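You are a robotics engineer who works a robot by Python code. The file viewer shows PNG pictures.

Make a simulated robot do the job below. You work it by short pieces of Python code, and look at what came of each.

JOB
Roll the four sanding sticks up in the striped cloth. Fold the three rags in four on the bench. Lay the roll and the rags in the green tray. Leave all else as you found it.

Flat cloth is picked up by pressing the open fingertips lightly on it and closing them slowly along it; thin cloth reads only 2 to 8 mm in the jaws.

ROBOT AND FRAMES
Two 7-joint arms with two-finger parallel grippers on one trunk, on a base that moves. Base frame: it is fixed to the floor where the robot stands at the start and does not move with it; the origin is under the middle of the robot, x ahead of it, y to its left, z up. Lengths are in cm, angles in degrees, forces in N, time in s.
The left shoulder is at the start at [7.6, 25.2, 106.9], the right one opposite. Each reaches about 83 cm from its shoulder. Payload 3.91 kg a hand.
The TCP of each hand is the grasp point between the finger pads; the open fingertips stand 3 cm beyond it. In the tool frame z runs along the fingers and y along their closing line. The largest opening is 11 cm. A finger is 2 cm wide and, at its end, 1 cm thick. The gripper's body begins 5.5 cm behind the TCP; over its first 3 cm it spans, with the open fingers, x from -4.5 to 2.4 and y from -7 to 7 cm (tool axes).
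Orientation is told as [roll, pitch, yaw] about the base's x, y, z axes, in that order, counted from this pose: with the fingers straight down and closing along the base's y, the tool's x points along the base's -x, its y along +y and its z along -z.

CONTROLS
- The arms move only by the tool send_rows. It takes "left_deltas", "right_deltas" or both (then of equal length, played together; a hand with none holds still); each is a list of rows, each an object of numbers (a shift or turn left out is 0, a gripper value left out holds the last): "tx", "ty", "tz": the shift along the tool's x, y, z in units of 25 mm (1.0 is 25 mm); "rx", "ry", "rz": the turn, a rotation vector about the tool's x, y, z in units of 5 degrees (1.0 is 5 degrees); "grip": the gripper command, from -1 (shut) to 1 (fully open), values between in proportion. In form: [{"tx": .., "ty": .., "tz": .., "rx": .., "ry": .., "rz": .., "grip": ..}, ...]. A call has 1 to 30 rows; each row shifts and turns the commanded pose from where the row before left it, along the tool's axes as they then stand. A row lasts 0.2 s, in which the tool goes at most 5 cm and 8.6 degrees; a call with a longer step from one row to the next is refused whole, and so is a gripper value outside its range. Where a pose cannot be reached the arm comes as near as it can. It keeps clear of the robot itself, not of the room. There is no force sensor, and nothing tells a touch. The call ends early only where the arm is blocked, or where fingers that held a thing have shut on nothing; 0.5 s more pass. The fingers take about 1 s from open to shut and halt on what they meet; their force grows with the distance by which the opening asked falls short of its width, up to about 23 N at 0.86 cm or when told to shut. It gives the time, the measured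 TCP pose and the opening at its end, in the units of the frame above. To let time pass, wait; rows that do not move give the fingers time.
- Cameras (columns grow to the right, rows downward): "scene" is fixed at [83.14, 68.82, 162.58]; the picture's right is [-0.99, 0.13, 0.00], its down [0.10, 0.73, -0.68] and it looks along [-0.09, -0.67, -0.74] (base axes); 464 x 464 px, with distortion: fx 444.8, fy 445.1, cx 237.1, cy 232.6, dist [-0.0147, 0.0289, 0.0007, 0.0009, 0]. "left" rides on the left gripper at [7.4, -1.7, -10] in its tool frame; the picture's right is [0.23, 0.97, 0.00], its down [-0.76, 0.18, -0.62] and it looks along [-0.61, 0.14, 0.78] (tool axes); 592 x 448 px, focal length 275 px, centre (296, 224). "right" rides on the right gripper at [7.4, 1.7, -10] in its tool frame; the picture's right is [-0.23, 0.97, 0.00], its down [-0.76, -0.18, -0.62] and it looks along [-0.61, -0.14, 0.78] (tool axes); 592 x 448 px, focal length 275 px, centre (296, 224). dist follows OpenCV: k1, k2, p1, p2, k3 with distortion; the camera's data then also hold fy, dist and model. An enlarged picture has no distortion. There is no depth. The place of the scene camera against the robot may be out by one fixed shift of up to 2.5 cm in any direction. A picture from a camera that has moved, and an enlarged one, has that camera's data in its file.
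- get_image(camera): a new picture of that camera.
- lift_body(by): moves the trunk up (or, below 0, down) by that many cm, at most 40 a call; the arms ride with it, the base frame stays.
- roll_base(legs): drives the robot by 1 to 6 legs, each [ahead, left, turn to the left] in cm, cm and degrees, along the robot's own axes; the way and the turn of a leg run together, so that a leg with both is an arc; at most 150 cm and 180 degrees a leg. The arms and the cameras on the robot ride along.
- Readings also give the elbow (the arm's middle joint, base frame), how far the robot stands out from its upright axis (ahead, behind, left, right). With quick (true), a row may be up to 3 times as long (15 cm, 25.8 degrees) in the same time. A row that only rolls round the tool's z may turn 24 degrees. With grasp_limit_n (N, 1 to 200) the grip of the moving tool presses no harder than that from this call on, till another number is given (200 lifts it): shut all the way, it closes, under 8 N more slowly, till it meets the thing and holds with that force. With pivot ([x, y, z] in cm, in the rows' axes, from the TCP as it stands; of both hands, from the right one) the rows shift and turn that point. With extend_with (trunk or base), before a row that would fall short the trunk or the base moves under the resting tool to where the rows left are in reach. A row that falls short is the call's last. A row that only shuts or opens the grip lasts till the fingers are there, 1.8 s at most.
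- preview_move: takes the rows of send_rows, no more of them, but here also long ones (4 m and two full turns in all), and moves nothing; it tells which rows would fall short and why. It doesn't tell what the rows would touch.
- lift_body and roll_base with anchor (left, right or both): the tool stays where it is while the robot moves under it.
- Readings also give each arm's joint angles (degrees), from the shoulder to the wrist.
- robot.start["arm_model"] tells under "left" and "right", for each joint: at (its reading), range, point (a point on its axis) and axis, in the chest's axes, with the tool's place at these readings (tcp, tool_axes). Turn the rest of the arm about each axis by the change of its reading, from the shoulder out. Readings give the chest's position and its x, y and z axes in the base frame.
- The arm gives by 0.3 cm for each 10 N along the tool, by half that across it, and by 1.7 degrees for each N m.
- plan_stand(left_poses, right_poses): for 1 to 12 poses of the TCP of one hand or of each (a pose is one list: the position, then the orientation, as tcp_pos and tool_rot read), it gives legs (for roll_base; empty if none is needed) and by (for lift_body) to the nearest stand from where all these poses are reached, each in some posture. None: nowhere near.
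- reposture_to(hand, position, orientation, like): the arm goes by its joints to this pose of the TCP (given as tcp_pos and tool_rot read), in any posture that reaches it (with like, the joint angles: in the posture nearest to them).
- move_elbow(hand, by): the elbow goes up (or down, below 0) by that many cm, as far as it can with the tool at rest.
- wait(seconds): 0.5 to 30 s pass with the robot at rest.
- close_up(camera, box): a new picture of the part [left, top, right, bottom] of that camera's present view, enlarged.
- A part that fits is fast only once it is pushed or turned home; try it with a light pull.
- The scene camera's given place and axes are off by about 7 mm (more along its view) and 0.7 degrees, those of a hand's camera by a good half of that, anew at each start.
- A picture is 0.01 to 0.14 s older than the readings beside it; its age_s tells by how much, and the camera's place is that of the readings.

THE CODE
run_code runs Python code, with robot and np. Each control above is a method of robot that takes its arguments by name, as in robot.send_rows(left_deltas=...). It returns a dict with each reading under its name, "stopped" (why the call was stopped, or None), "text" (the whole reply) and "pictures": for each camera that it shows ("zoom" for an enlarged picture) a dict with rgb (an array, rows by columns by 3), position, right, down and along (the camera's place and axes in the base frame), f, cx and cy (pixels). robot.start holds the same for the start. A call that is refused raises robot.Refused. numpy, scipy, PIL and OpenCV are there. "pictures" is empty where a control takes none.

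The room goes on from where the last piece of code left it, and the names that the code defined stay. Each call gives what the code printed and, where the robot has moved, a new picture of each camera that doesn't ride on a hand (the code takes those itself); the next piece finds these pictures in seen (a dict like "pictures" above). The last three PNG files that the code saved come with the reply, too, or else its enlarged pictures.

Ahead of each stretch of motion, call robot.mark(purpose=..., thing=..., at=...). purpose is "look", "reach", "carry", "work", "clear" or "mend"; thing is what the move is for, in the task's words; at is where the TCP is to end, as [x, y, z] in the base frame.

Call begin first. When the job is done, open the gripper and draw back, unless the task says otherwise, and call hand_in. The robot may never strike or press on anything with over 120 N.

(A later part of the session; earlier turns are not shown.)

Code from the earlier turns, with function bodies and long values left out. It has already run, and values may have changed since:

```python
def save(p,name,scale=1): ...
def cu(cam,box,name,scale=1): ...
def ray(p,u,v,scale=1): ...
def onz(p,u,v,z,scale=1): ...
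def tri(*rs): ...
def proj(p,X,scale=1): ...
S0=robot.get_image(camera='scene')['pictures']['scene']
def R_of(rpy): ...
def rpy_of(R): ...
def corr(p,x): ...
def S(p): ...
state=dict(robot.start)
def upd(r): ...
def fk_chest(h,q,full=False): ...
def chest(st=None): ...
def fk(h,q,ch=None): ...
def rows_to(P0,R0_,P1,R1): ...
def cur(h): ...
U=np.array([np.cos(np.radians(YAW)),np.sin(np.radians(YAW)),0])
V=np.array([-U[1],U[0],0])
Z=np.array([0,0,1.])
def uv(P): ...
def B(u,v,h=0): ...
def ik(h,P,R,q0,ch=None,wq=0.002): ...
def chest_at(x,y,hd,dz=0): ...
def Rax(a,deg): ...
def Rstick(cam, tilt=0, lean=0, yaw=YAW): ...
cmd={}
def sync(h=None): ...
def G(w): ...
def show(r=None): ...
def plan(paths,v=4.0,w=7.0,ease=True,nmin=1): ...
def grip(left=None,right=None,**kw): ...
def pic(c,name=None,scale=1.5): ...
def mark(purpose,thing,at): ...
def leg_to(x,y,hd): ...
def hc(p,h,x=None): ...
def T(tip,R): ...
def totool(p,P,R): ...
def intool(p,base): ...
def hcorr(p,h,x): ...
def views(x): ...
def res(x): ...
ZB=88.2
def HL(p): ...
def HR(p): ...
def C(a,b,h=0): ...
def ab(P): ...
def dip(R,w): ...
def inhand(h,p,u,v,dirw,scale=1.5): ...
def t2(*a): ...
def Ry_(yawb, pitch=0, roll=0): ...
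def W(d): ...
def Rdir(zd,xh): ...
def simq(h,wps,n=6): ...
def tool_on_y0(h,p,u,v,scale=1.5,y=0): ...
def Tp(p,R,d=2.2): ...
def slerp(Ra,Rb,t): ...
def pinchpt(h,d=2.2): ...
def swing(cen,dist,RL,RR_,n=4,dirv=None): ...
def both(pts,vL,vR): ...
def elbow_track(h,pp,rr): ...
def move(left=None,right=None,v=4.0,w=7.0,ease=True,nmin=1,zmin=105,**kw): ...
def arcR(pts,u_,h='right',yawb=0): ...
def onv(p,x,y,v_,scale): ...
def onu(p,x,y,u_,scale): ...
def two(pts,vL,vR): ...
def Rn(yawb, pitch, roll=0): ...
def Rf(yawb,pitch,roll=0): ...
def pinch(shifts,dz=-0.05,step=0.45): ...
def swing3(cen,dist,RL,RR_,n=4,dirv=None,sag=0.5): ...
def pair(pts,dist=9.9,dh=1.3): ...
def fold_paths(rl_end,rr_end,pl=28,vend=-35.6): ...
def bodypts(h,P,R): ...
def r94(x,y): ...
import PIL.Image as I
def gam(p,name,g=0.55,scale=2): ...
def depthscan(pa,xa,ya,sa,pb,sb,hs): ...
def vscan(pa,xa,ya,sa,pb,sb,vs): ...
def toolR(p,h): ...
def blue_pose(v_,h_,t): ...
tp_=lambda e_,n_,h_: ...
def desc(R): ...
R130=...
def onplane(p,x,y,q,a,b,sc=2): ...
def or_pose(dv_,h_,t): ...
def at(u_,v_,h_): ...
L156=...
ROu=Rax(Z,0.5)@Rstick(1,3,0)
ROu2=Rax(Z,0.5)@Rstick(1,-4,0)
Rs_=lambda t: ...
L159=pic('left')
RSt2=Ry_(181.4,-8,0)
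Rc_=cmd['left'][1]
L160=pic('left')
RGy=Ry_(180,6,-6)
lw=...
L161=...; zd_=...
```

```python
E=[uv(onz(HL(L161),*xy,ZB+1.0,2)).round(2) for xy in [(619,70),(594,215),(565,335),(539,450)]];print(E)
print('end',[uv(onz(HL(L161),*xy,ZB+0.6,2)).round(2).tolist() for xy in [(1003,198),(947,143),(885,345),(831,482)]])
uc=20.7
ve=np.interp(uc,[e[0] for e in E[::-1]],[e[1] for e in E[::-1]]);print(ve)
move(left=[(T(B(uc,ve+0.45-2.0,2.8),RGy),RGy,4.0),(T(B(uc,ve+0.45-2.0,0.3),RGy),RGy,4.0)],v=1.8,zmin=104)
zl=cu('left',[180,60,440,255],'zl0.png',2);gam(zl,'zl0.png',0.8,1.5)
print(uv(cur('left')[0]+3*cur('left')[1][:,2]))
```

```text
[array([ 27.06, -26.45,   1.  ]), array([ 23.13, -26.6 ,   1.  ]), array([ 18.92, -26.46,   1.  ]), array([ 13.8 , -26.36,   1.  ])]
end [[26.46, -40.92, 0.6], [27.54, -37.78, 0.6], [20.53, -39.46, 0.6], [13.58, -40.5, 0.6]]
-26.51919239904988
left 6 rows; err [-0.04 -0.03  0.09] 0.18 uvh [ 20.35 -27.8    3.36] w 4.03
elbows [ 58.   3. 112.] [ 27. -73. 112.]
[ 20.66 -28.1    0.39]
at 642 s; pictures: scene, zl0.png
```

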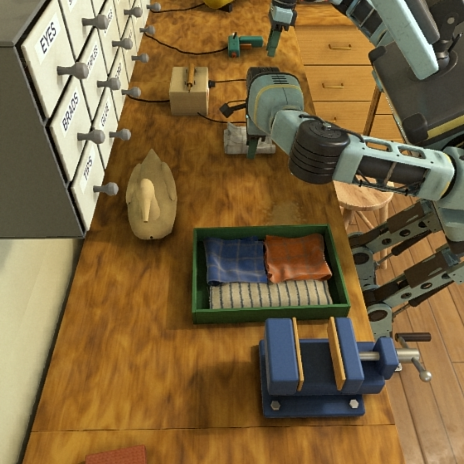

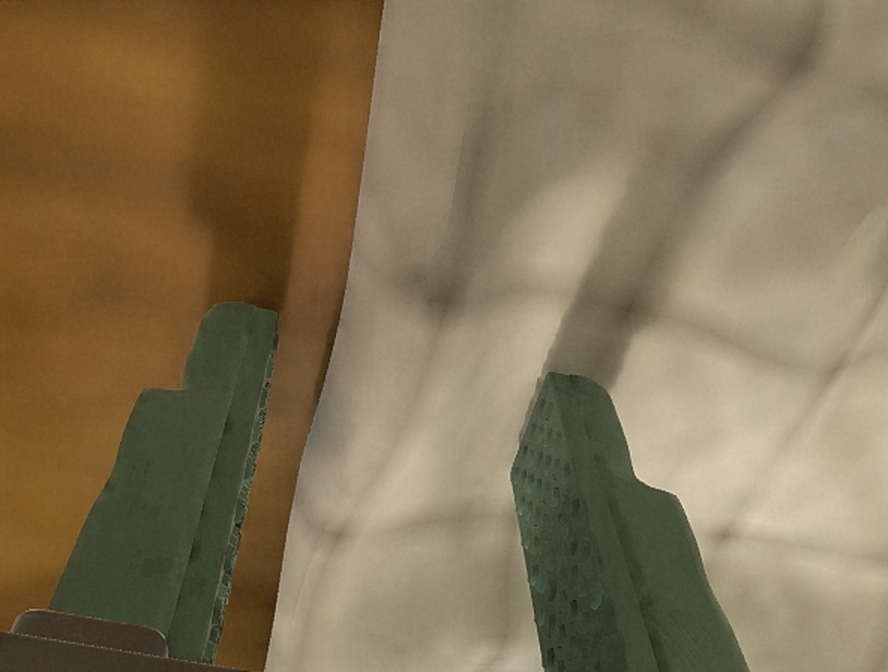

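```python
pinch({'left':-1.75*V},dz=-0.08)
L162=pic('left');gam(L162,'l.png',0.8,2)
```

```text
left err [-0.08 -0.03  0.17] w 0.7 None
at 644 s; pictures: scene, l.png
```

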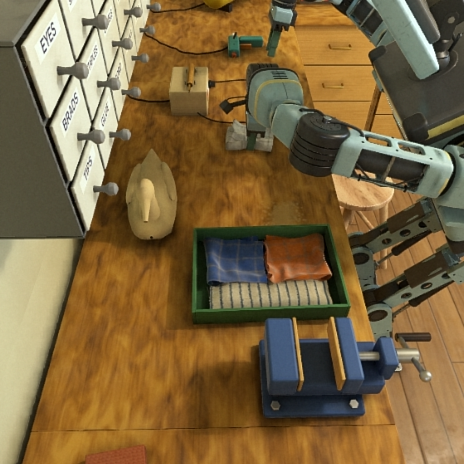

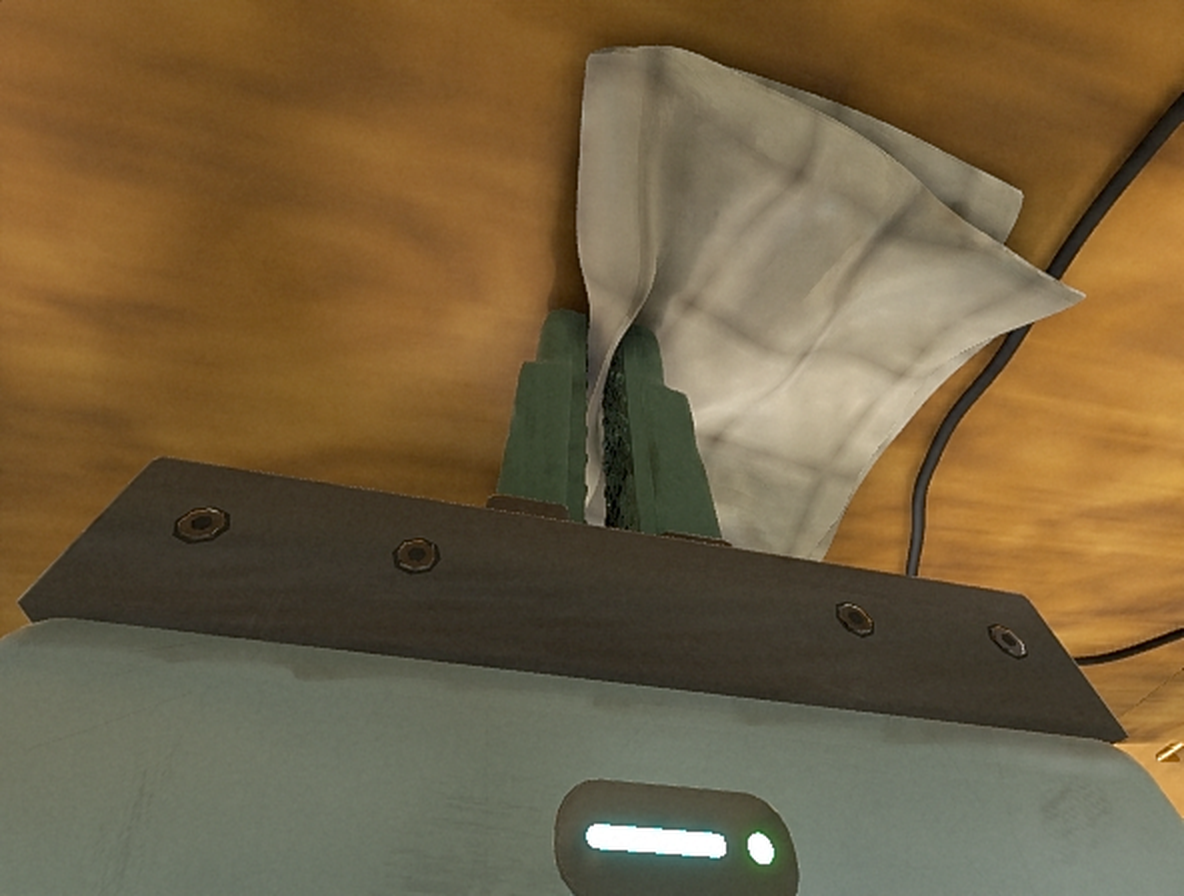

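```python
RGu=Rax(Z,1.0)@Rstick(1,10,0);RGu2=Rax(Z,1.0)@Rstick(1,-2,0)
Rc_=cmd['left'][1];Rs_=lambda t: slerp(Rc_,RGu,t)
lw=[(T(B(20.7,-30,4),Rc_),Rc_),(T(B(20.8,-29.4,10.5),Rc_),Rc_),(T(B(22,-21,16),Rs_(0.12)),Rs_(0.12)),(T(B(28.5,-2,17.3),Rs_(0.65)),Rs_(0.65)),(T(B(35.5,12.3,16.5),RGu),RGu)]
lw2=[(T(B(35.5,12.3,13.8),RGu),RGu),(T(B(30,12.3,10),RGu),RGu),(T(B(25,12.2,6),RGu2),RGu2),(T(B(21.8,12.2,2.6),RGu2),RGu2)]
if move(left=lw+lw2,dry=True):
    mark('carry','grey rag',lw2[-1][0])
    move(left=lw,v=2.8,w=6.5,zmin=104)
    L163=pic('left');gam(L163,'l.png',0.8,2)
    zd_=cu('scene',[125,170,255,300],'zs.png',2);gam(zd_,'zs.png',0.8,2)
```

```text
left elbow min z 113.3 end [ 49.  32. 113.] q [ 141.   53. -105.  100.  -78.   89.  136.]
PREVIEW 24 rows: every row is in reach
left 23 rows; err [-0.05  0.03 -0.  ] 0.28 uvh [34.93 12.32 19.45] w 0.55
elbows [ 54.  23. 119.] [ 27. -73. 112.]
at 650 s; pictures: scene, l.png, zs.png
```

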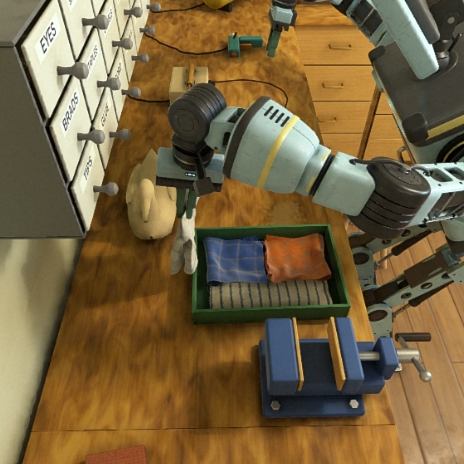

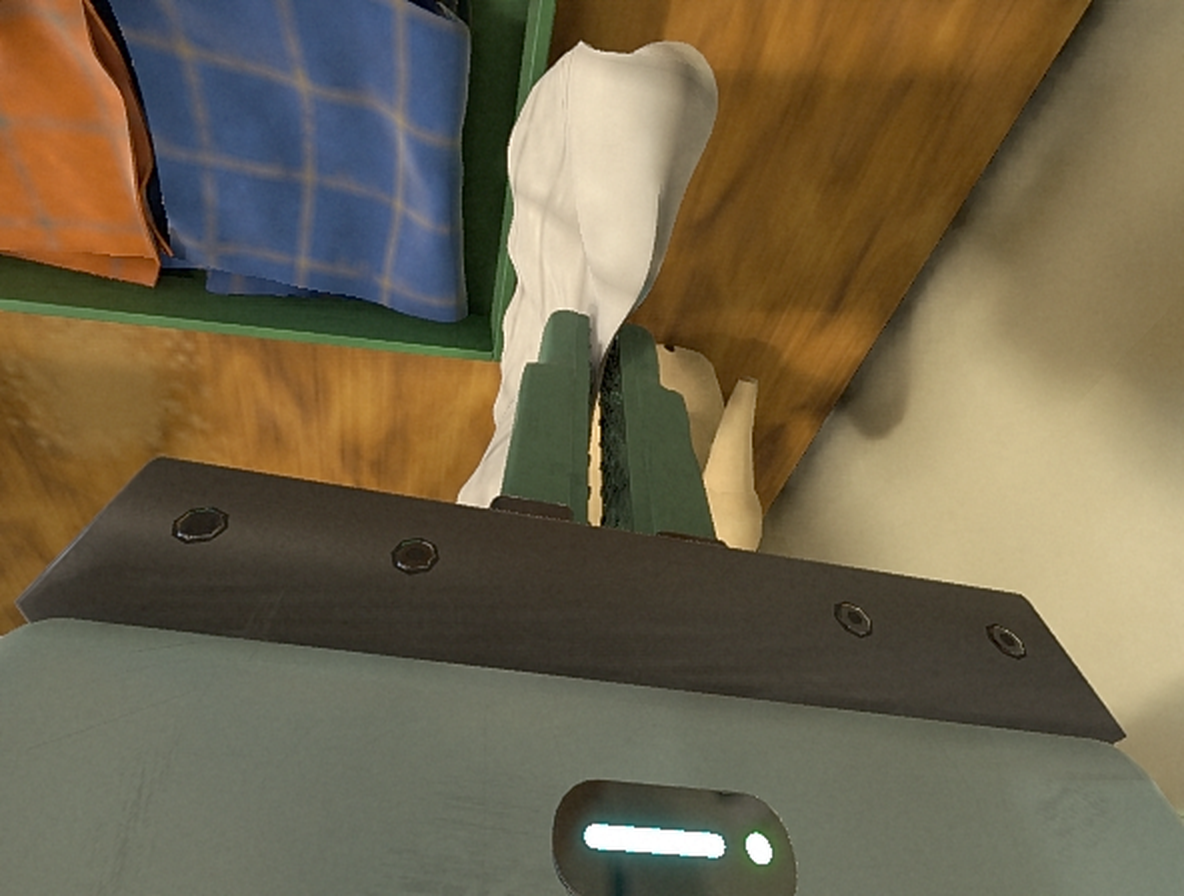

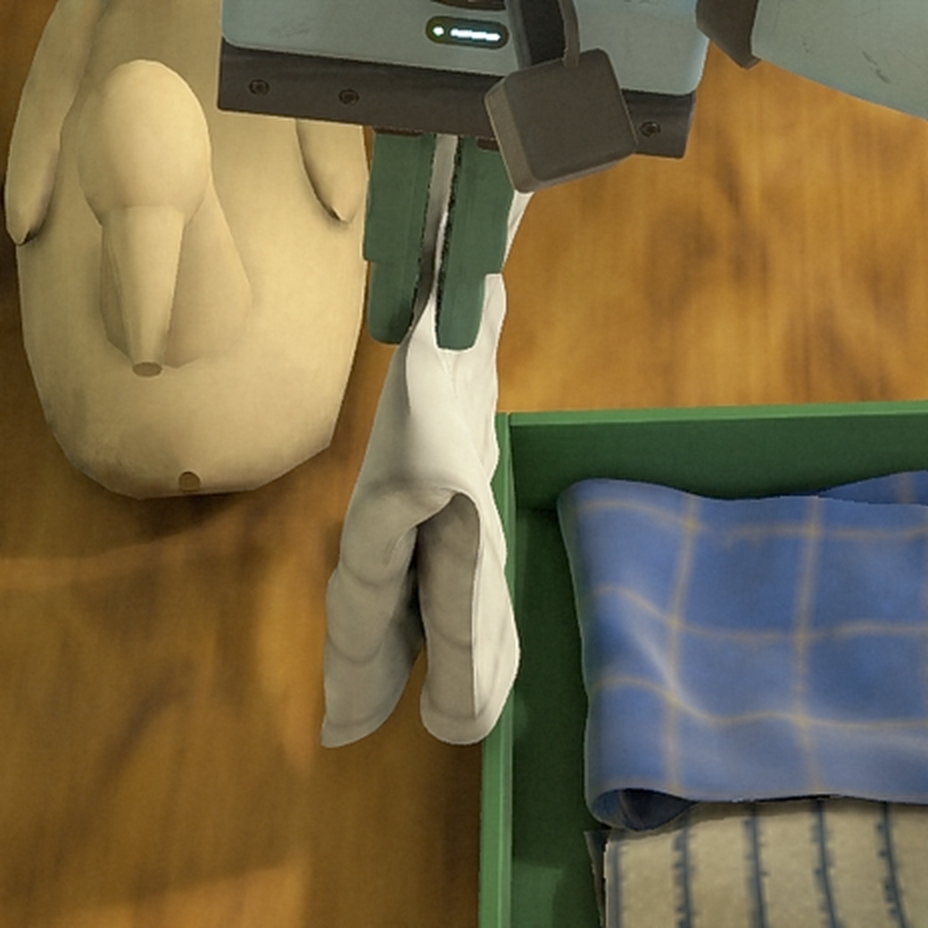

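```python
print(t2(ray(S(zd_),325,745,2),ray(HL(L163),690,45,2)),[onv(S(zd_),*xy,17.5,2).round(1).tolist() for xy in [(470,742),(325,745)]])
Rs_=lambda t: slerp(RGu,RGu2,t)
lw=[(T(B(36.3,12.3,13.9),RGu),RGu),(T(B(34.4,12.3,12.2),Rs_(0.1)),Rs_(0.1)),(T(B(30,12.3,9.5),Rs_(0.4)),Rs_(0.4)),(T(B(26,12.2,6.6),Rs_(0.8)),Rs_(0.8)),(T(B(23.2,12.2,4.4),RGu2),RGu2)]
move(left=lw,v=1.5,w=6,zmin=104)
L164=pic('left');gam(L164,'l.png',0.8,2)
zd_=cu('scene',[175,200,295,320],'zs.png',2);gam(zd_,'zs.png',0.8,2)
```

```text
(array([38.43, 19.04,  7.27]), [0.12, 0.12]) [[34.7, 17.5, 5.2], [38.6, 17.5, 5.2]]
left 15 rows; err [-0.03 -0.03  0.05] 0.22 uvh [23.28 12.17  7.45] w 0.55
elbows [ 50.  31. 114.] [ 27. -73. 112.]
at 653 s; pictures: scene, l.png, zs.png
```

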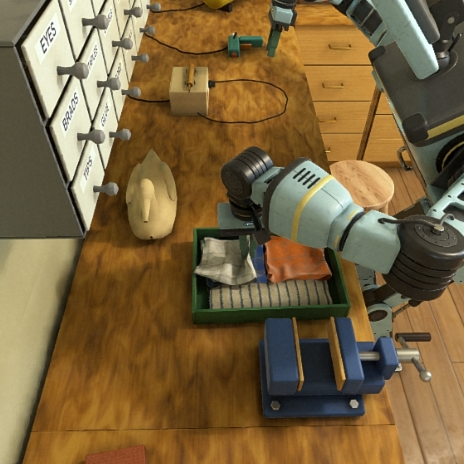

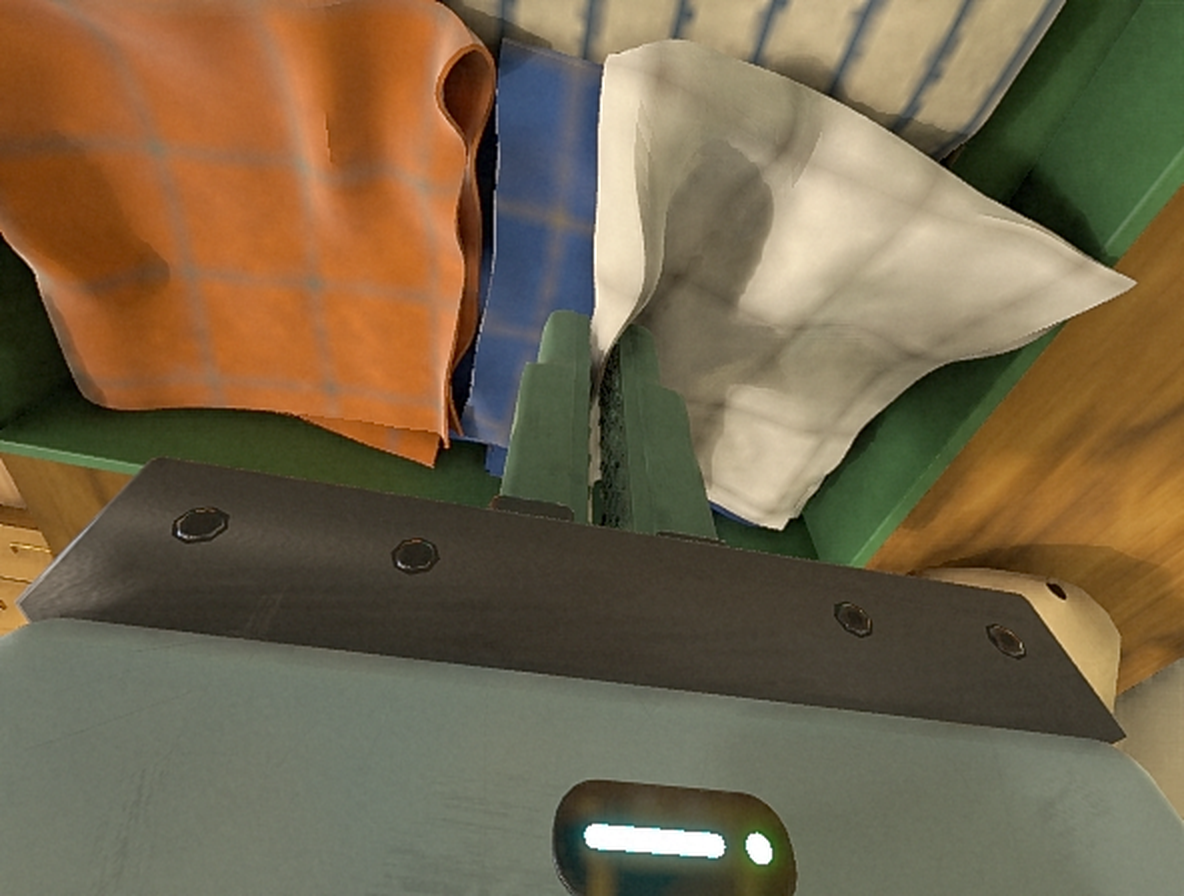

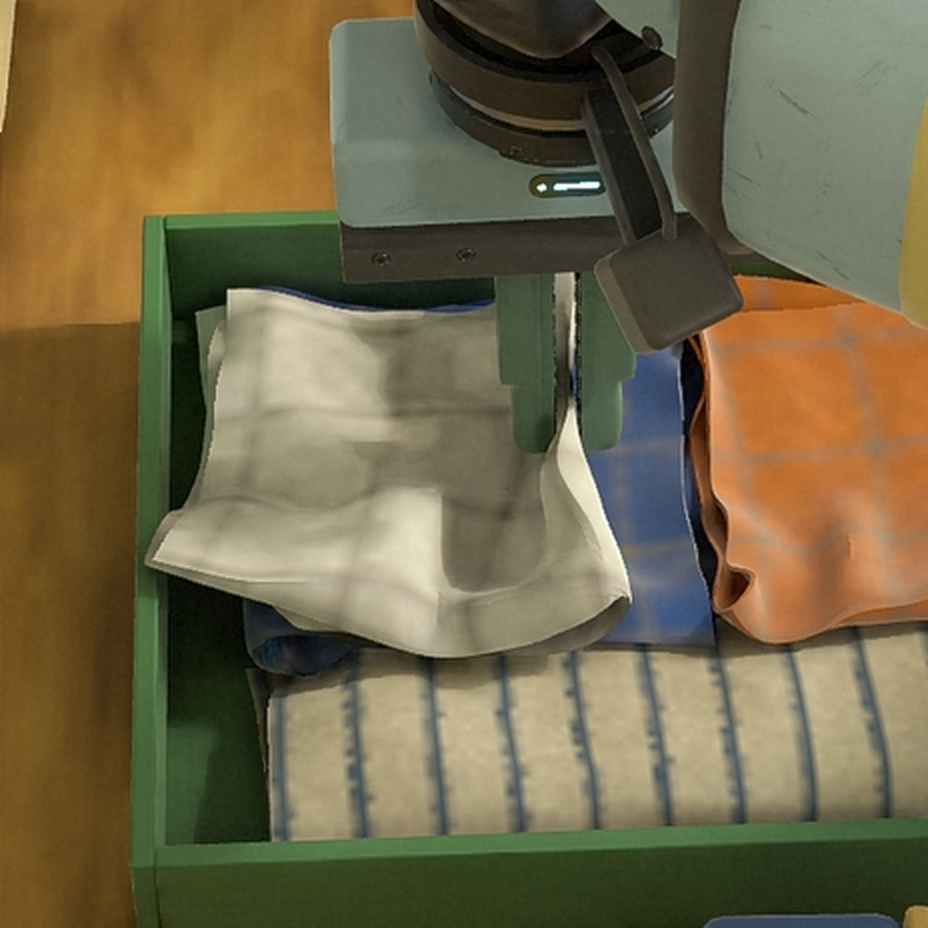

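```python
move(left=[(T(B(22.1,12.2,3.3),RGu2),RGu2),(T(B(21.6,12.2,2.6),RGu2),RGu2)],v=1.2,zmin=104)
mark('clear','grey rag',T(B(20.8,12.2,9),RGu2))
move(left=[(T(B(20.8,12.2,2.7),RGu2),RGu2,3.2)],nmin=4,ease=False,zmin=104)
move(left=[(T(B(20.8,12.2,6.5),RGu2),RGu2,3.2),(T(B(17,13,13),RGu2),RGu2,3.2)],v=2.2,zmin=104)
L165=pic('left');gam(L165,'l.png',0.8,2)
zd_=cu('scene',[185,205,325,325],'zs.png',2);gam(zd_,'zs.png',0.8,2)
```

```text
left 5 rows; err [-0.05 -0.01 -0.03] 0.22 uvh [21.65 12.19  5.57] w 0.59
elbows [ 49.  32. 113.] [ 27. -73. 112.]
left 4 rows; err [ 0.   -0.08 -0.01] 0.22 uvh [20.92 12.12  5.69] w 3.18
elbows [ 49.  32. 113.] [ 27. -73. 112.]
left 8 rows; err [-0.06  0.01  0.06] 0.33 uvh [17.05 13.01 16.06] w 3.18
elbows [ 46.  34. 117.] [ 27. -73. 112.]
at 658 s; pictures: scene, l.png, zs.png
```

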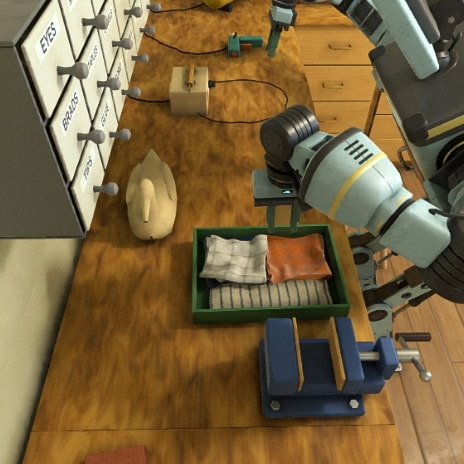

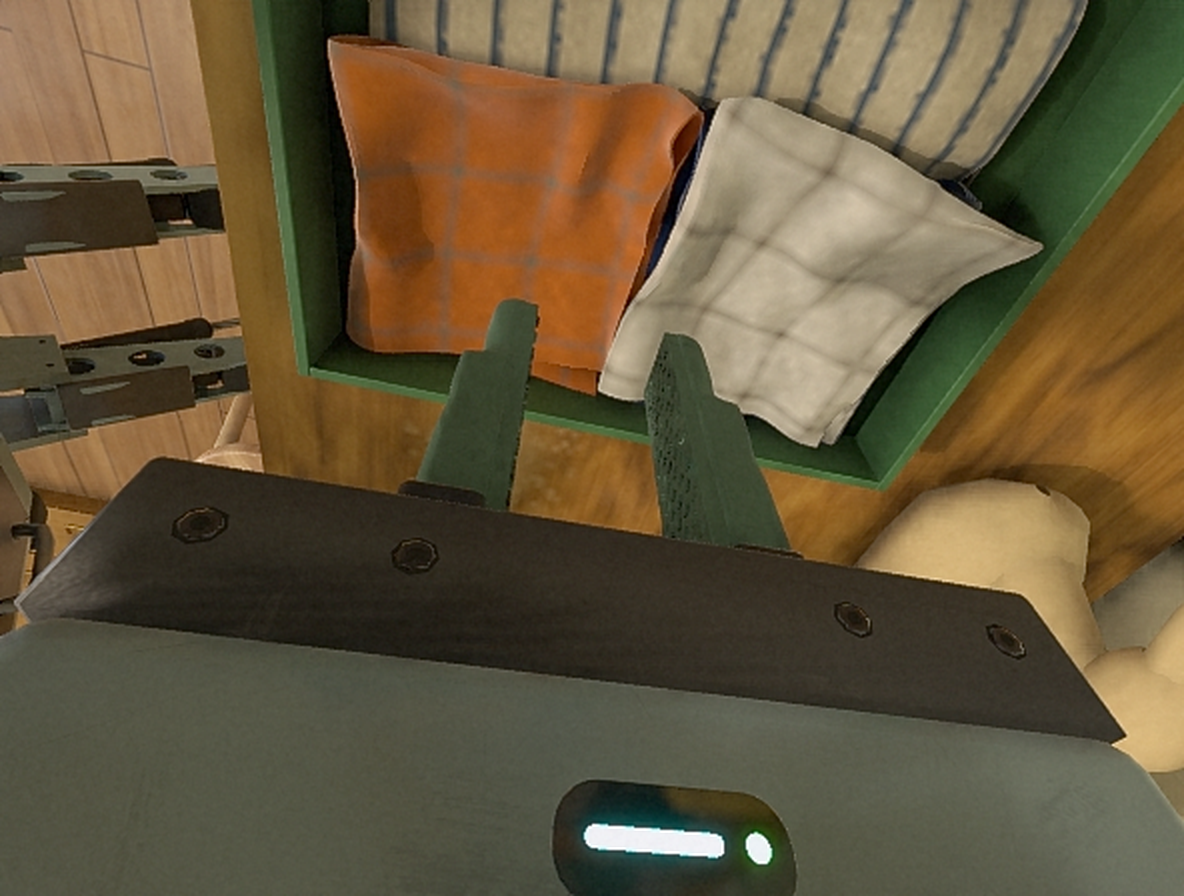

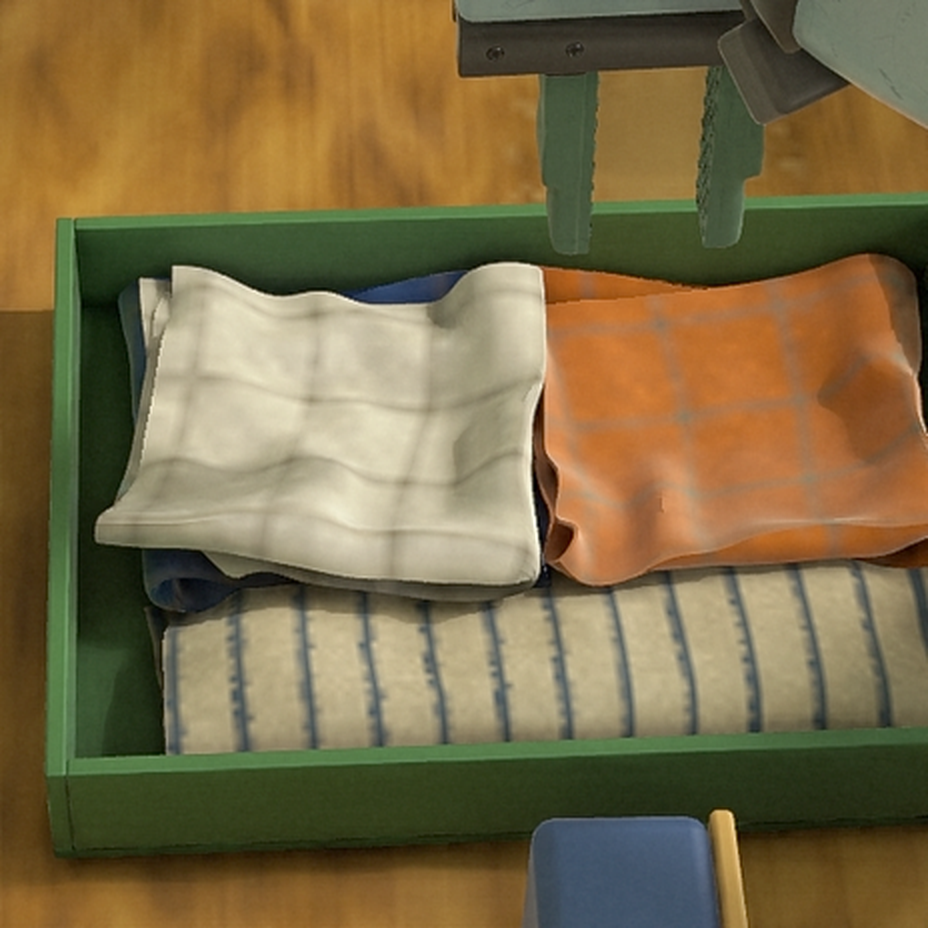

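```python
print([t2(ray(S(zd_),*a,2),ray(HL(L165),*b,2)) for a,b in [((97,527),(1043,247)),((172,266),(818,446)),((542,267),(599,392)),((535,575),(722,100)),((560,560),(700,112)),((312,395),(757,340))]])
zv=cu('scene',[365,305,464,404],'zv.png',2)
a=S0['rgb'][305:404,365:464];I.fromarray(a).resize((928,928),I.LANCZOS).save('zv0.png')
s_now=pic('scene')
im=np.hstack([S0['rgb'],s_now['rgb']]);I.fromarray(im).resize((1624,812),I.LANCZOS).save('cmp.png')
```

```text
[(array([32.97, 17.13,  4.56]), [0.04, 0.04]), (array([30.92,  4.93,  2.51]), [0.05, 0.05]), (array([18.67,  5.47,  2.9 ]), [0.01, 0.01]), (array([19.8 , 18.48,  3.54]), [0.07, 0.07]), (array([19.09, 18.  ,  3.69]), [0.01, 0.01]), (array([26.24,  8.8 ,  0.21]), [0.19, 0.19])]
at 658 s; pictures: zv.png, zv0.png, cmp.png
```

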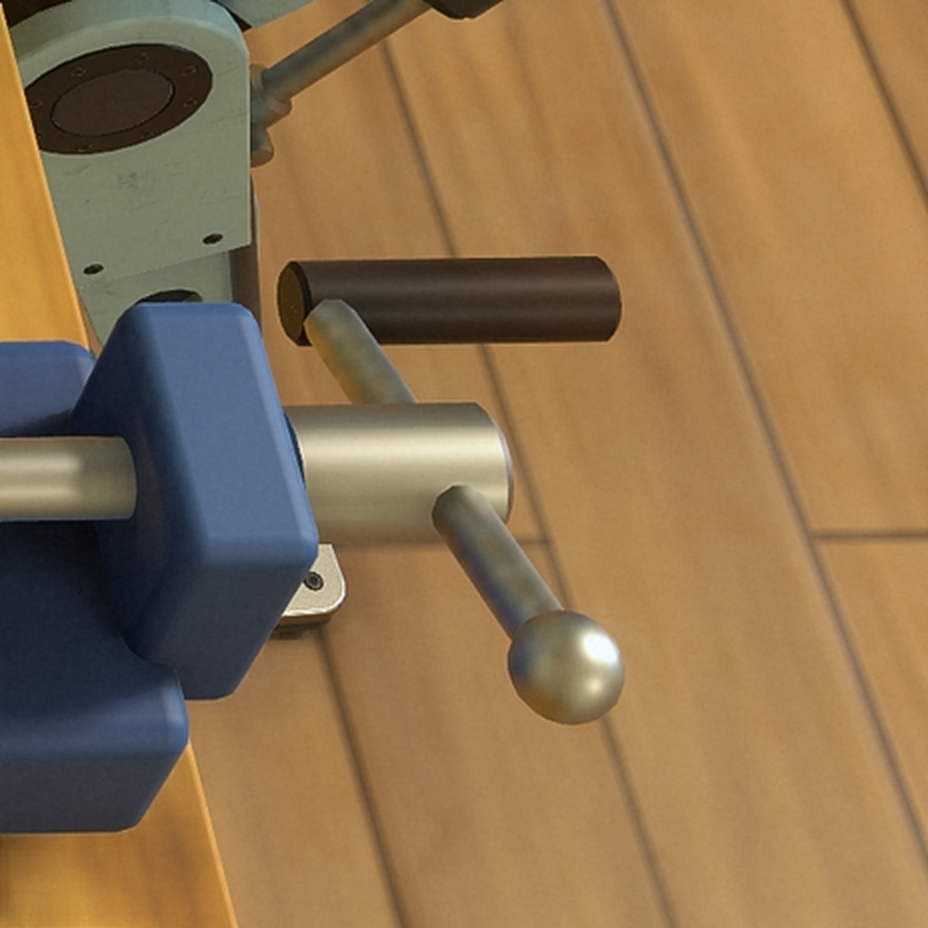

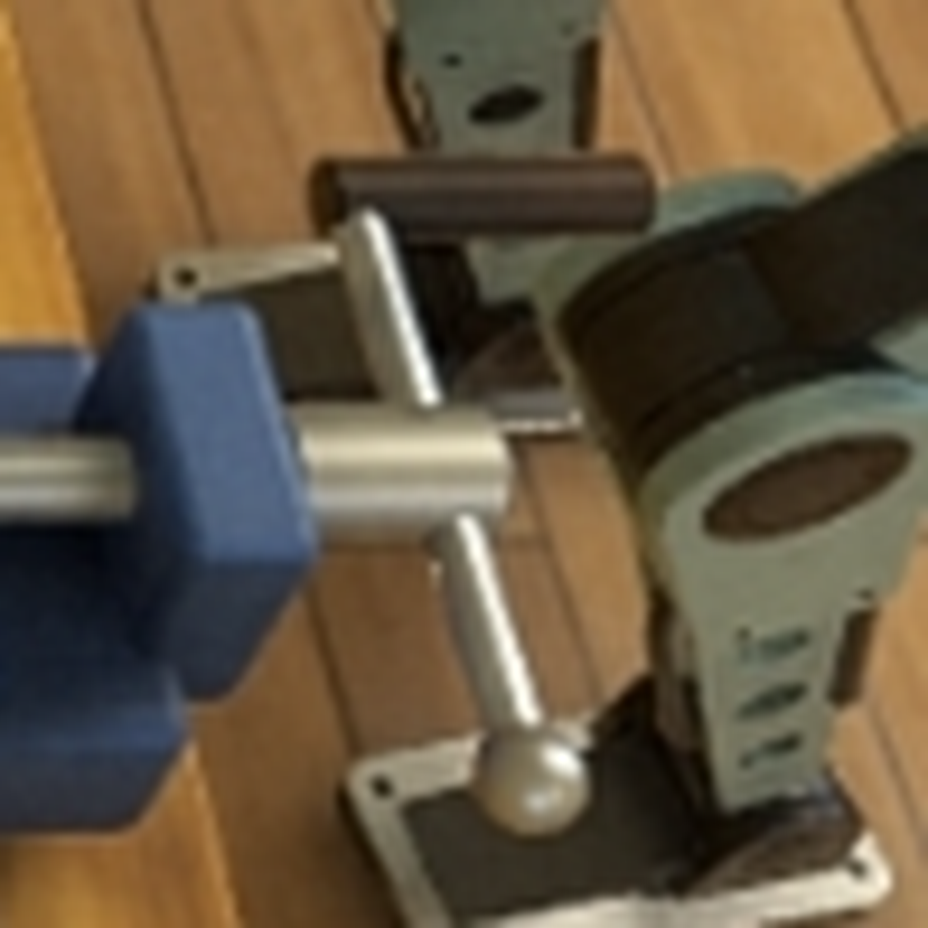

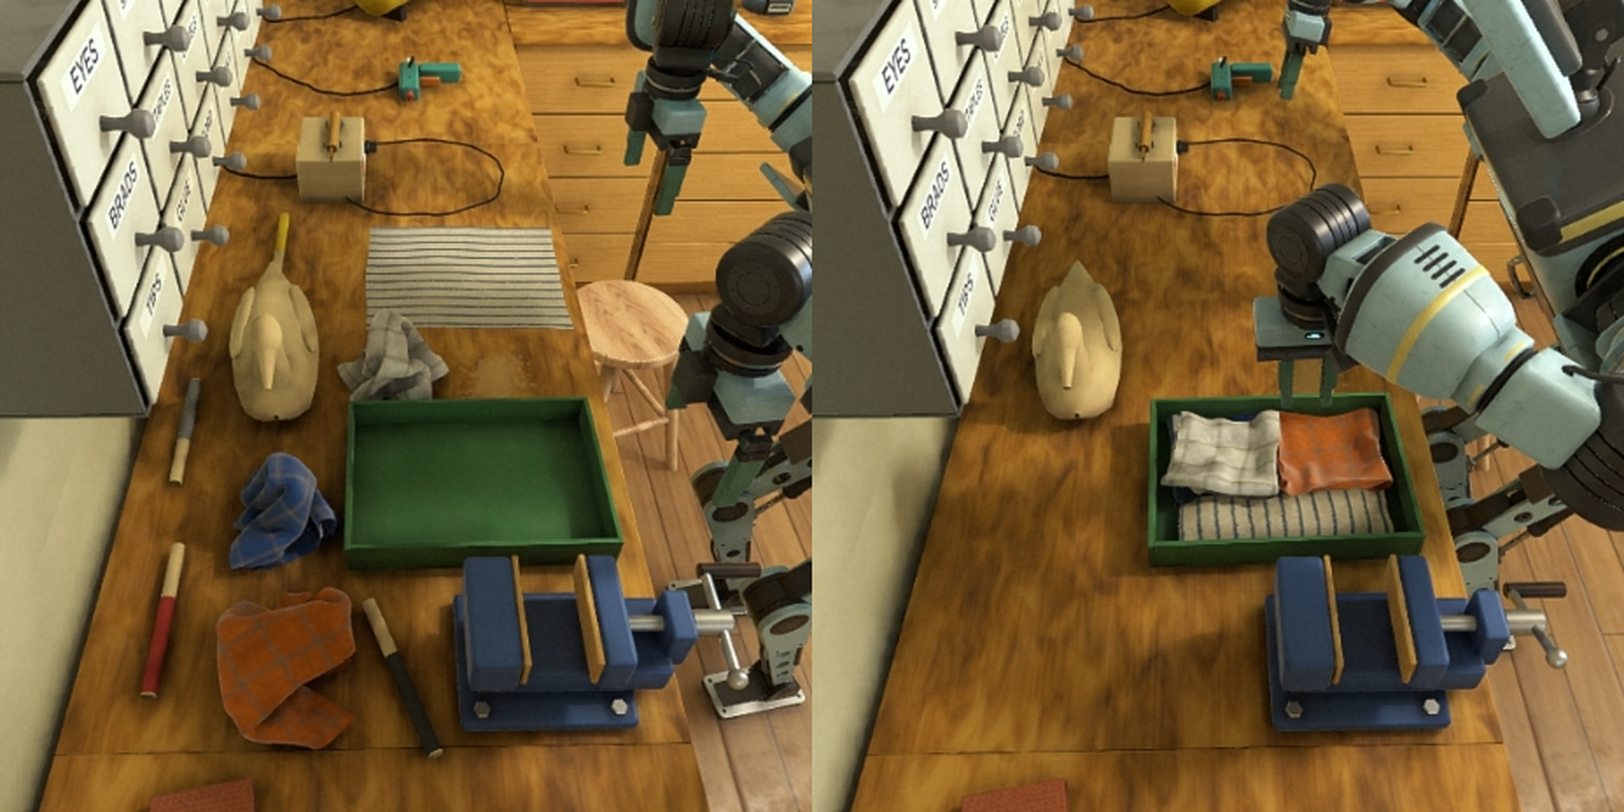

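```python
a=R130['rgb'][90:200,0:110];I.fromarray(a).resize((880,880),I.LANCZOS).save('r130.png')
a=L156['rgb'];
def sc0(x,y): return ray(S(S0),365+(x+0.5)*99/928-0.5,305+(y+0.5)*99/928-0.5)
print('ball now',t2(ray(S(zv),567,667,2),ray(HR(R130),33,180,1.5)))
print('grip tip now',t2(ray(S(zv),605,299,2),ray(HR(R130),41,263,1.5)))
print('grip root now',t2(ray(S(zv),295,302,2),ray(HR(R130),83,240,1.5)))
print('hub end',t2(ray(S(zv),490,470,2),ray(HR(R130),50,209,1.5)))
```

```text
ball now (array([-2.87, 41.7 , 10.77]), [0.33, 0.33])
grip tip now (array([-8.11, 32.27,  5.57]), [0.18, 0.18])
grip root now (array([-2.49, 32.07,  5.36]), [0.31, 0.31])
hub end (array([-3.47, 37.18,  8.55]), [0.13, 0.13])
at 658 s; pictures: r130.png
```

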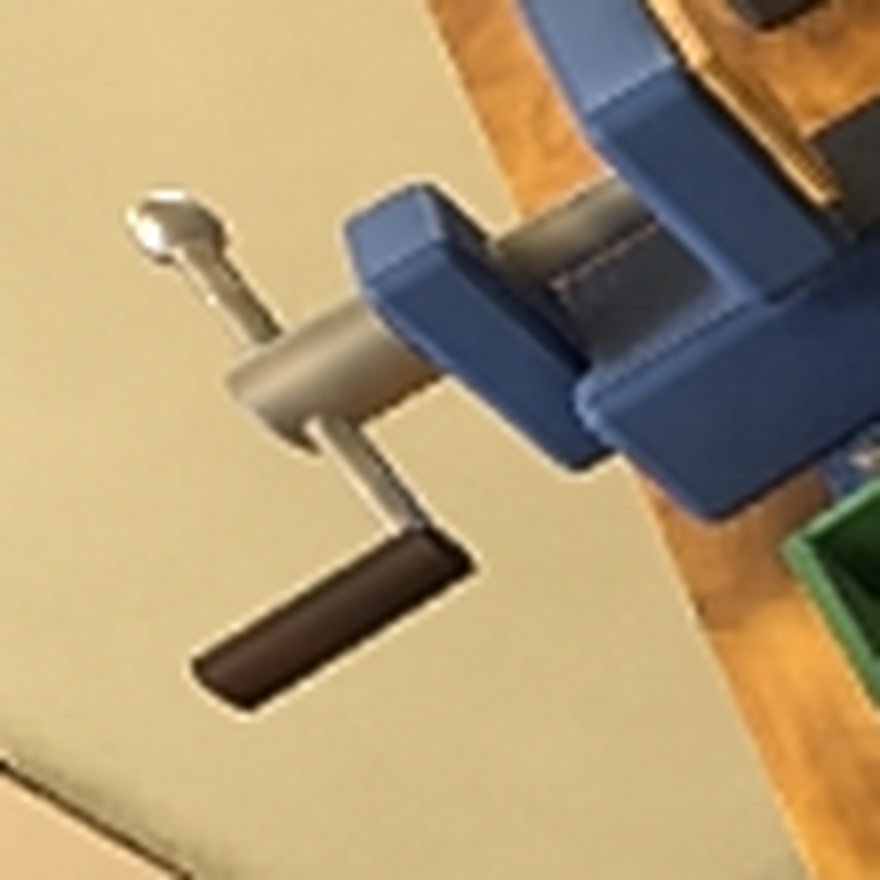

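```python
o,d=sc0(533,778);print('ball start',uv(o+d*((-2.9-uv(o)[0])/(d@U))))
o,d=sc0(640,197);print('grip tip start',uv(o+d*((-8.1-uv(o)[0])/(d@U))))
RVi=Rstick(1,0,0)
lw=[(T(B(8,27,16),RVi),RVi,1.5),(T(B(-2.9,41.7,15.3),RVi),RVi,0)]
lw2=[(T(B(-2.9,41.7,11.8),RVi),RVi,0),(T(B(-2.9,42.4,9.0),RVi),RVi,0)]
simq('left',lw+lw2)
if move(left=lw+lw2,dry=True):
    mark('mend','vise crank',lw2[-1][0])
    move(left=lw,v=3.5,zmin=104)
    L166=pic('left');gam(L166,'l.png',0.8,2)
    zv2=cu('scene',[365,305,464,404],'zv.png',2)
```

```text
ball start [-2.9  42.1   7.29]
grip tip start [-8.1  31.35  7.72]
left [ 169.   82. -107.  111.  -72.  114.  122.] 0.49 elb [-17.  39.  24.] wr [ 8. 27. 38.]
left [ 82. 119. -37. 104. -68. 102.  85.] 0.0 elb [-32.  37.  30.] wr [-3. 42. 37.]
left [ 84. 119. -44. 107. -70.  96.  86.] 0.0 elb [-33.  37.  29.] wr [-3. 42. 34.]
left [ 85. 120. -49. 108. -71.  92.  84.] 0.0 elb [-33.  37.  29.] wr [-3. 42. 31.]
left elbow min z 110.4 end [ 19.  41. 114.] q [ 94. 116. -53. 108. -75.  98.  86.]
PREVIEW 13 rows: left hand would fall short: row 6, 7, 8, 9, 10 (row 6: joint 1, 6 at its end (1 is at the shoulder); short by 2.1 cm and 0.0 degrees; another posture of the arm reaches the last pose; with extend_with the robot looks for a place from which the rows are in reach)
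at 658 s; pictures: scene
```

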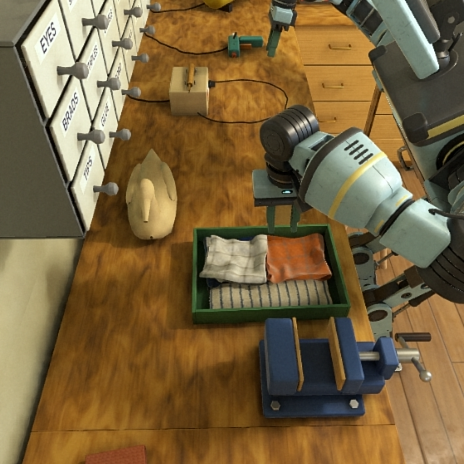

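```python
import io,contextlib
for tilt,lean in [(0,20),(0,30),(-10,25),(-15,30),(10,25),(15,15),(20,0),(20,15)]:
    RVi=Rstick(1,tilt,lean);Rm_=slerp(cmd['left'][1],RVi,0.65)
    lw=[(T(B(8,27,15),Rm_),Rm_,1.5),(T(B(-2.9,41.7,15),RVi),RVi,0)]
    lw2=[(T(B(-2.9,41.7,11.8),RVi),RVi,0),(T(B(-2.9,42.4,9.0),RVi),RVi,0)]
    f=io.StringIO()
    with contextlib.redirect_stdout(f): ok=move(left=lw+lw2,dry=True)
    print(tilt,lean,ok,f.getvalue()[:230].replace('\n',' | '))
```

```text
0 20 False left elbow min z 111.1 end [ 18.  40. 116.] q [ 90. 119. -50. 123. -91.  95.  98.] | PREVIEW 13 rows: left hand would fall short: row 5, 6, 7, 8, 9, 10 (row 5: joint 1, 6 at its end (1 is at the shoulder); short by 0.4 cm and 0.0 de
0 30 False left elbow min z 111.6 end [ 18.  40. 117.] q [  85.  120.  -48.  129. -100.   94.  105.] | PREVIEW 13 rows: left hand would fall short: row 5, 6, 7, 8, 9, 10 (row 5: joint 1, 6 at its end (1 is at the shoulder); short by 1.5 cm and
-10 25 False left elbow min z 112.6 end [ 21.  40. 119.] q [ 72. 118. -38. 122. -92.  98. 100.] | PREVIEW 13 rows: left hand would fall short: row 5, 6, 7, 8, 9, 10 (row 5: joint 1, 6 at its end (1 is at the shoulder); short by 1.9 cm and 2.0 de
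-15 30 False left elbow min z 113.6 end [ 23.  40. 120.] q [ 63. 118. -33. 123. -94. 101. 101.] | PREVIEW 13 rows: left hand would fall short: row 5, 6, 7, 8, 9, 10 (row 5: joint 1, 6 at its end (1 is at the shoulder); short by 2.7 cm and 4.0 de
10 25 False left elbow min z 110.2 end [ 15.  41. 112.] q [ 109.  120.  -62.  130. -101.   94.  101.] | PREVIEW 13 rows: left hand would fall short: row 6, 7, 8, 9, 10 (row 6: joint 1, 6 at its end (1 is at the shoulder); short by 3.4 cm and 2.
15 15 False left elbow min z 105.4 end [ 15.  41. 105.] q [132. 120. -74. 125. -96.  99.  94.] | PREVIEW 13 rows: left hand would fall short: row 7, 8, 9, 10 (row 7: joint 1, 6 at its end (1 is at the shoulder); short by 4.7 cm and 2.0 degrees;
20 0 True left elbow min z 100.5 end [ 16.  41. 100.] q [150. 120. -83. 115. -88. 105.  85.] | PREVIEW 13 rows: every row is in reach | 
20 15 True left elbow min z 101.4 end [ 15.  40. 101.] q [ 145.  122.  -81.  127. -100.  101.   92.] | PREVIEW 13 rows: every row is in reach |
at 658 s; pictures: scene
```

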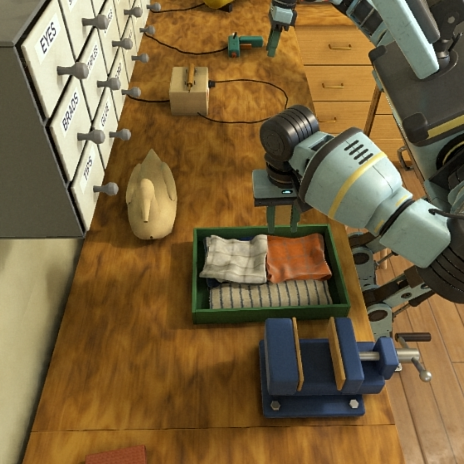

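```python
RVi=Rstick(1,22,0);Rm_=slerp(cmd['left'][1],RVi,0.75)
lw=[(T(B(8,27,15),Rm_),Rm_,1.5),(T(B(-2.9,41.7,15),RVi),RVi,0)]
lw2=[(T(B(-2.9,41.7,11.8),RVi),RVi,0),(T(B(-2.9,42.4,9.0),RVi),RVi,0)]
out,poses,N=plan({'left':lw+lw2},3.0,7.0,True,1)
q=np.array(state['left_joint angles'])
for p_,r_ in zip(poses['left'][0],poses['left'][1]):
    q,e=ik('left',p_,r_,q);pts_=fk('left',q)[2]
    print(uv(p_+3*r_[:,2]).round(),'elb',uv(pts_[3]).round(),'wr',uv(pts_[5]).round(),q.round(),round(e,2))
print(move(left=lw+lw2,dry=True,v=3.0))
```

```text
[16. 14. 13.] elb [-6. 34. 28.] wr [17. 14. 35.] [ 152.   60. -100.  106.  -70.  102.  138.] 0.0
[15. 16. 14.] elb [-8. 35. 27.] wr [15. 16. 36.] [154.  64. -99. 110. -72. 102. 137.] 0.0
[14. 18. 14.] elb [-11.  37.  26.] wr [12. 18. 36.] [155.  70. -98. 113. -73. 103. 135.] 0.0
[12. 21. 14.] elb [-13.  38.  25.] wr [ 9. 21. 36.] [157.  76. -97. 116. -75. 104. 132.] 0.0
[11. 23. 15.] elb [-16.  39.  23.] wr [ 7. 23. 36.] [158.  81. -96. 119. -77. 105. 129.] 0.0
[ 9. 25. 15.] elb [-19.  40.  21.] wr [ 4. 25. 36.] [160.  87. -95. 121. -79. 106. 125.] 0.0
[ 8. 28. 15.] elb [-21.  40.  20.] wr [ 1. 28. 36.] [161.  93. -93. 122. -80. 107. 121.] 0.0
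[ 6. 30. 15.] elb [-24.  40.  18.] wr [-1. 30. 36.] [162.  98. -92. 122. -81. 110. 116.] 0.0
[ 3. 33. 15.] elb [-26.  40.  16.] wr [-4. 33. 36.] [163. 103. -90. 120. -82. 112. 109.] 0.0
[ 1. 36. 15.] elb [-28.  39.  15.] wr [-6. 36. 36.] [161. 107. -85. 118. -83. 114. 102.] 0.0
[-1. 39. 15.] elb [-30.  39.  14.] wr [-8. 39. 36.] [157. 111. -80. 116. -84. 114.  96.] 0.0
[-2. 41. 15.] elb [-32.  38.  14.] wr [-10.  41.  36.] [155. 113. -77. 114. -84. 114.  91.] 0.0
[-3. 42. 15.] elb [-32.  38.  13.] wr [-11.  42.  35.] [155. 114. -77. 113. -85. 114.  89.] 0.0
[-3. 42. 12.] elb [-34.  37.  12.] wr [-11.  42.  33.] [155. 117. -80. 115. -86. 110.  88.] 0.0
[-3. 42. 10.] elb [-35.  37.  11.] wr [-11.  42.  31.] [155. 120. -84. 116. -88. 107.  86.] 0.0
[-3. 42.  9.] elb [-35.  37.  11.] wr [-11.  42.  29.] [155. 121. -85. 116. -89. 105.  84.] 0.0
left elbow min z 99.1 end [16. 40. 99.] q [155. 121. -86. 116. -89. 105.  84.]
PREVIEW 16 rows: every row is in reach
True
at 658 s; pictures: scene
```

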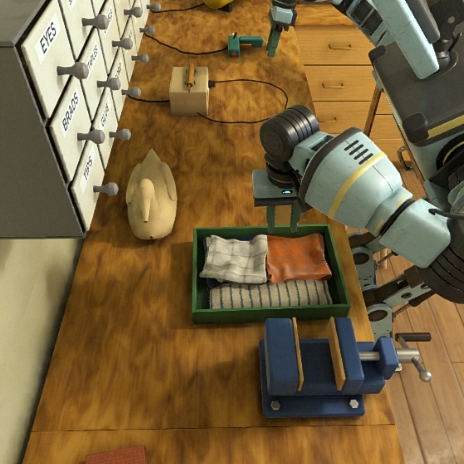

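```python
lw=[(T(B(8,27,15.5),Rm_),Rm_,1.5),(T(B(-3.4,41.7,14.6),RVi),RVi,0)]
mark('mend','vise crank',T(B(-3.3,42.3,8.5),RVi))
move(left=lw,v=3.0,zmin=98)
L166=pic('left');gam(L166,'l.png',0.8,2)
zv2=cu('scene',[365,305,464,404],'zv.png',2)
show()
```

```text
left 15 rows; err [ 0.03 -0.1   0.01] 0.36 uvh [-4.48 41.6  17.39] w 0.0
elbows [ 14.  41. 107.] [ 27. -73. 111.]
left uvh [-4.48 41.6  17.39] xyz [47.33, 41.84, 105.59] rot [21.7, -0.2, -96.6] w 0.0 q [128, 120, -62, 113, -77, 100, 86] elb [ 14.  41. 107.]
right uvh [ 13.65 -55.19  18.04] xyz [54.22, -56.39, 106.24] rot [-5.1, 12.0, 173.3] w 3.37 q [144, 75, -81, 116, -76, 102, 44] elb [ 27. -73. 111.]
t 661.5 base [15.33, -15.18, -6.3] chest [20.98, -15.69, 107.88] stopped None
at 661 s; pictures: scene, l.png, zv.png
```

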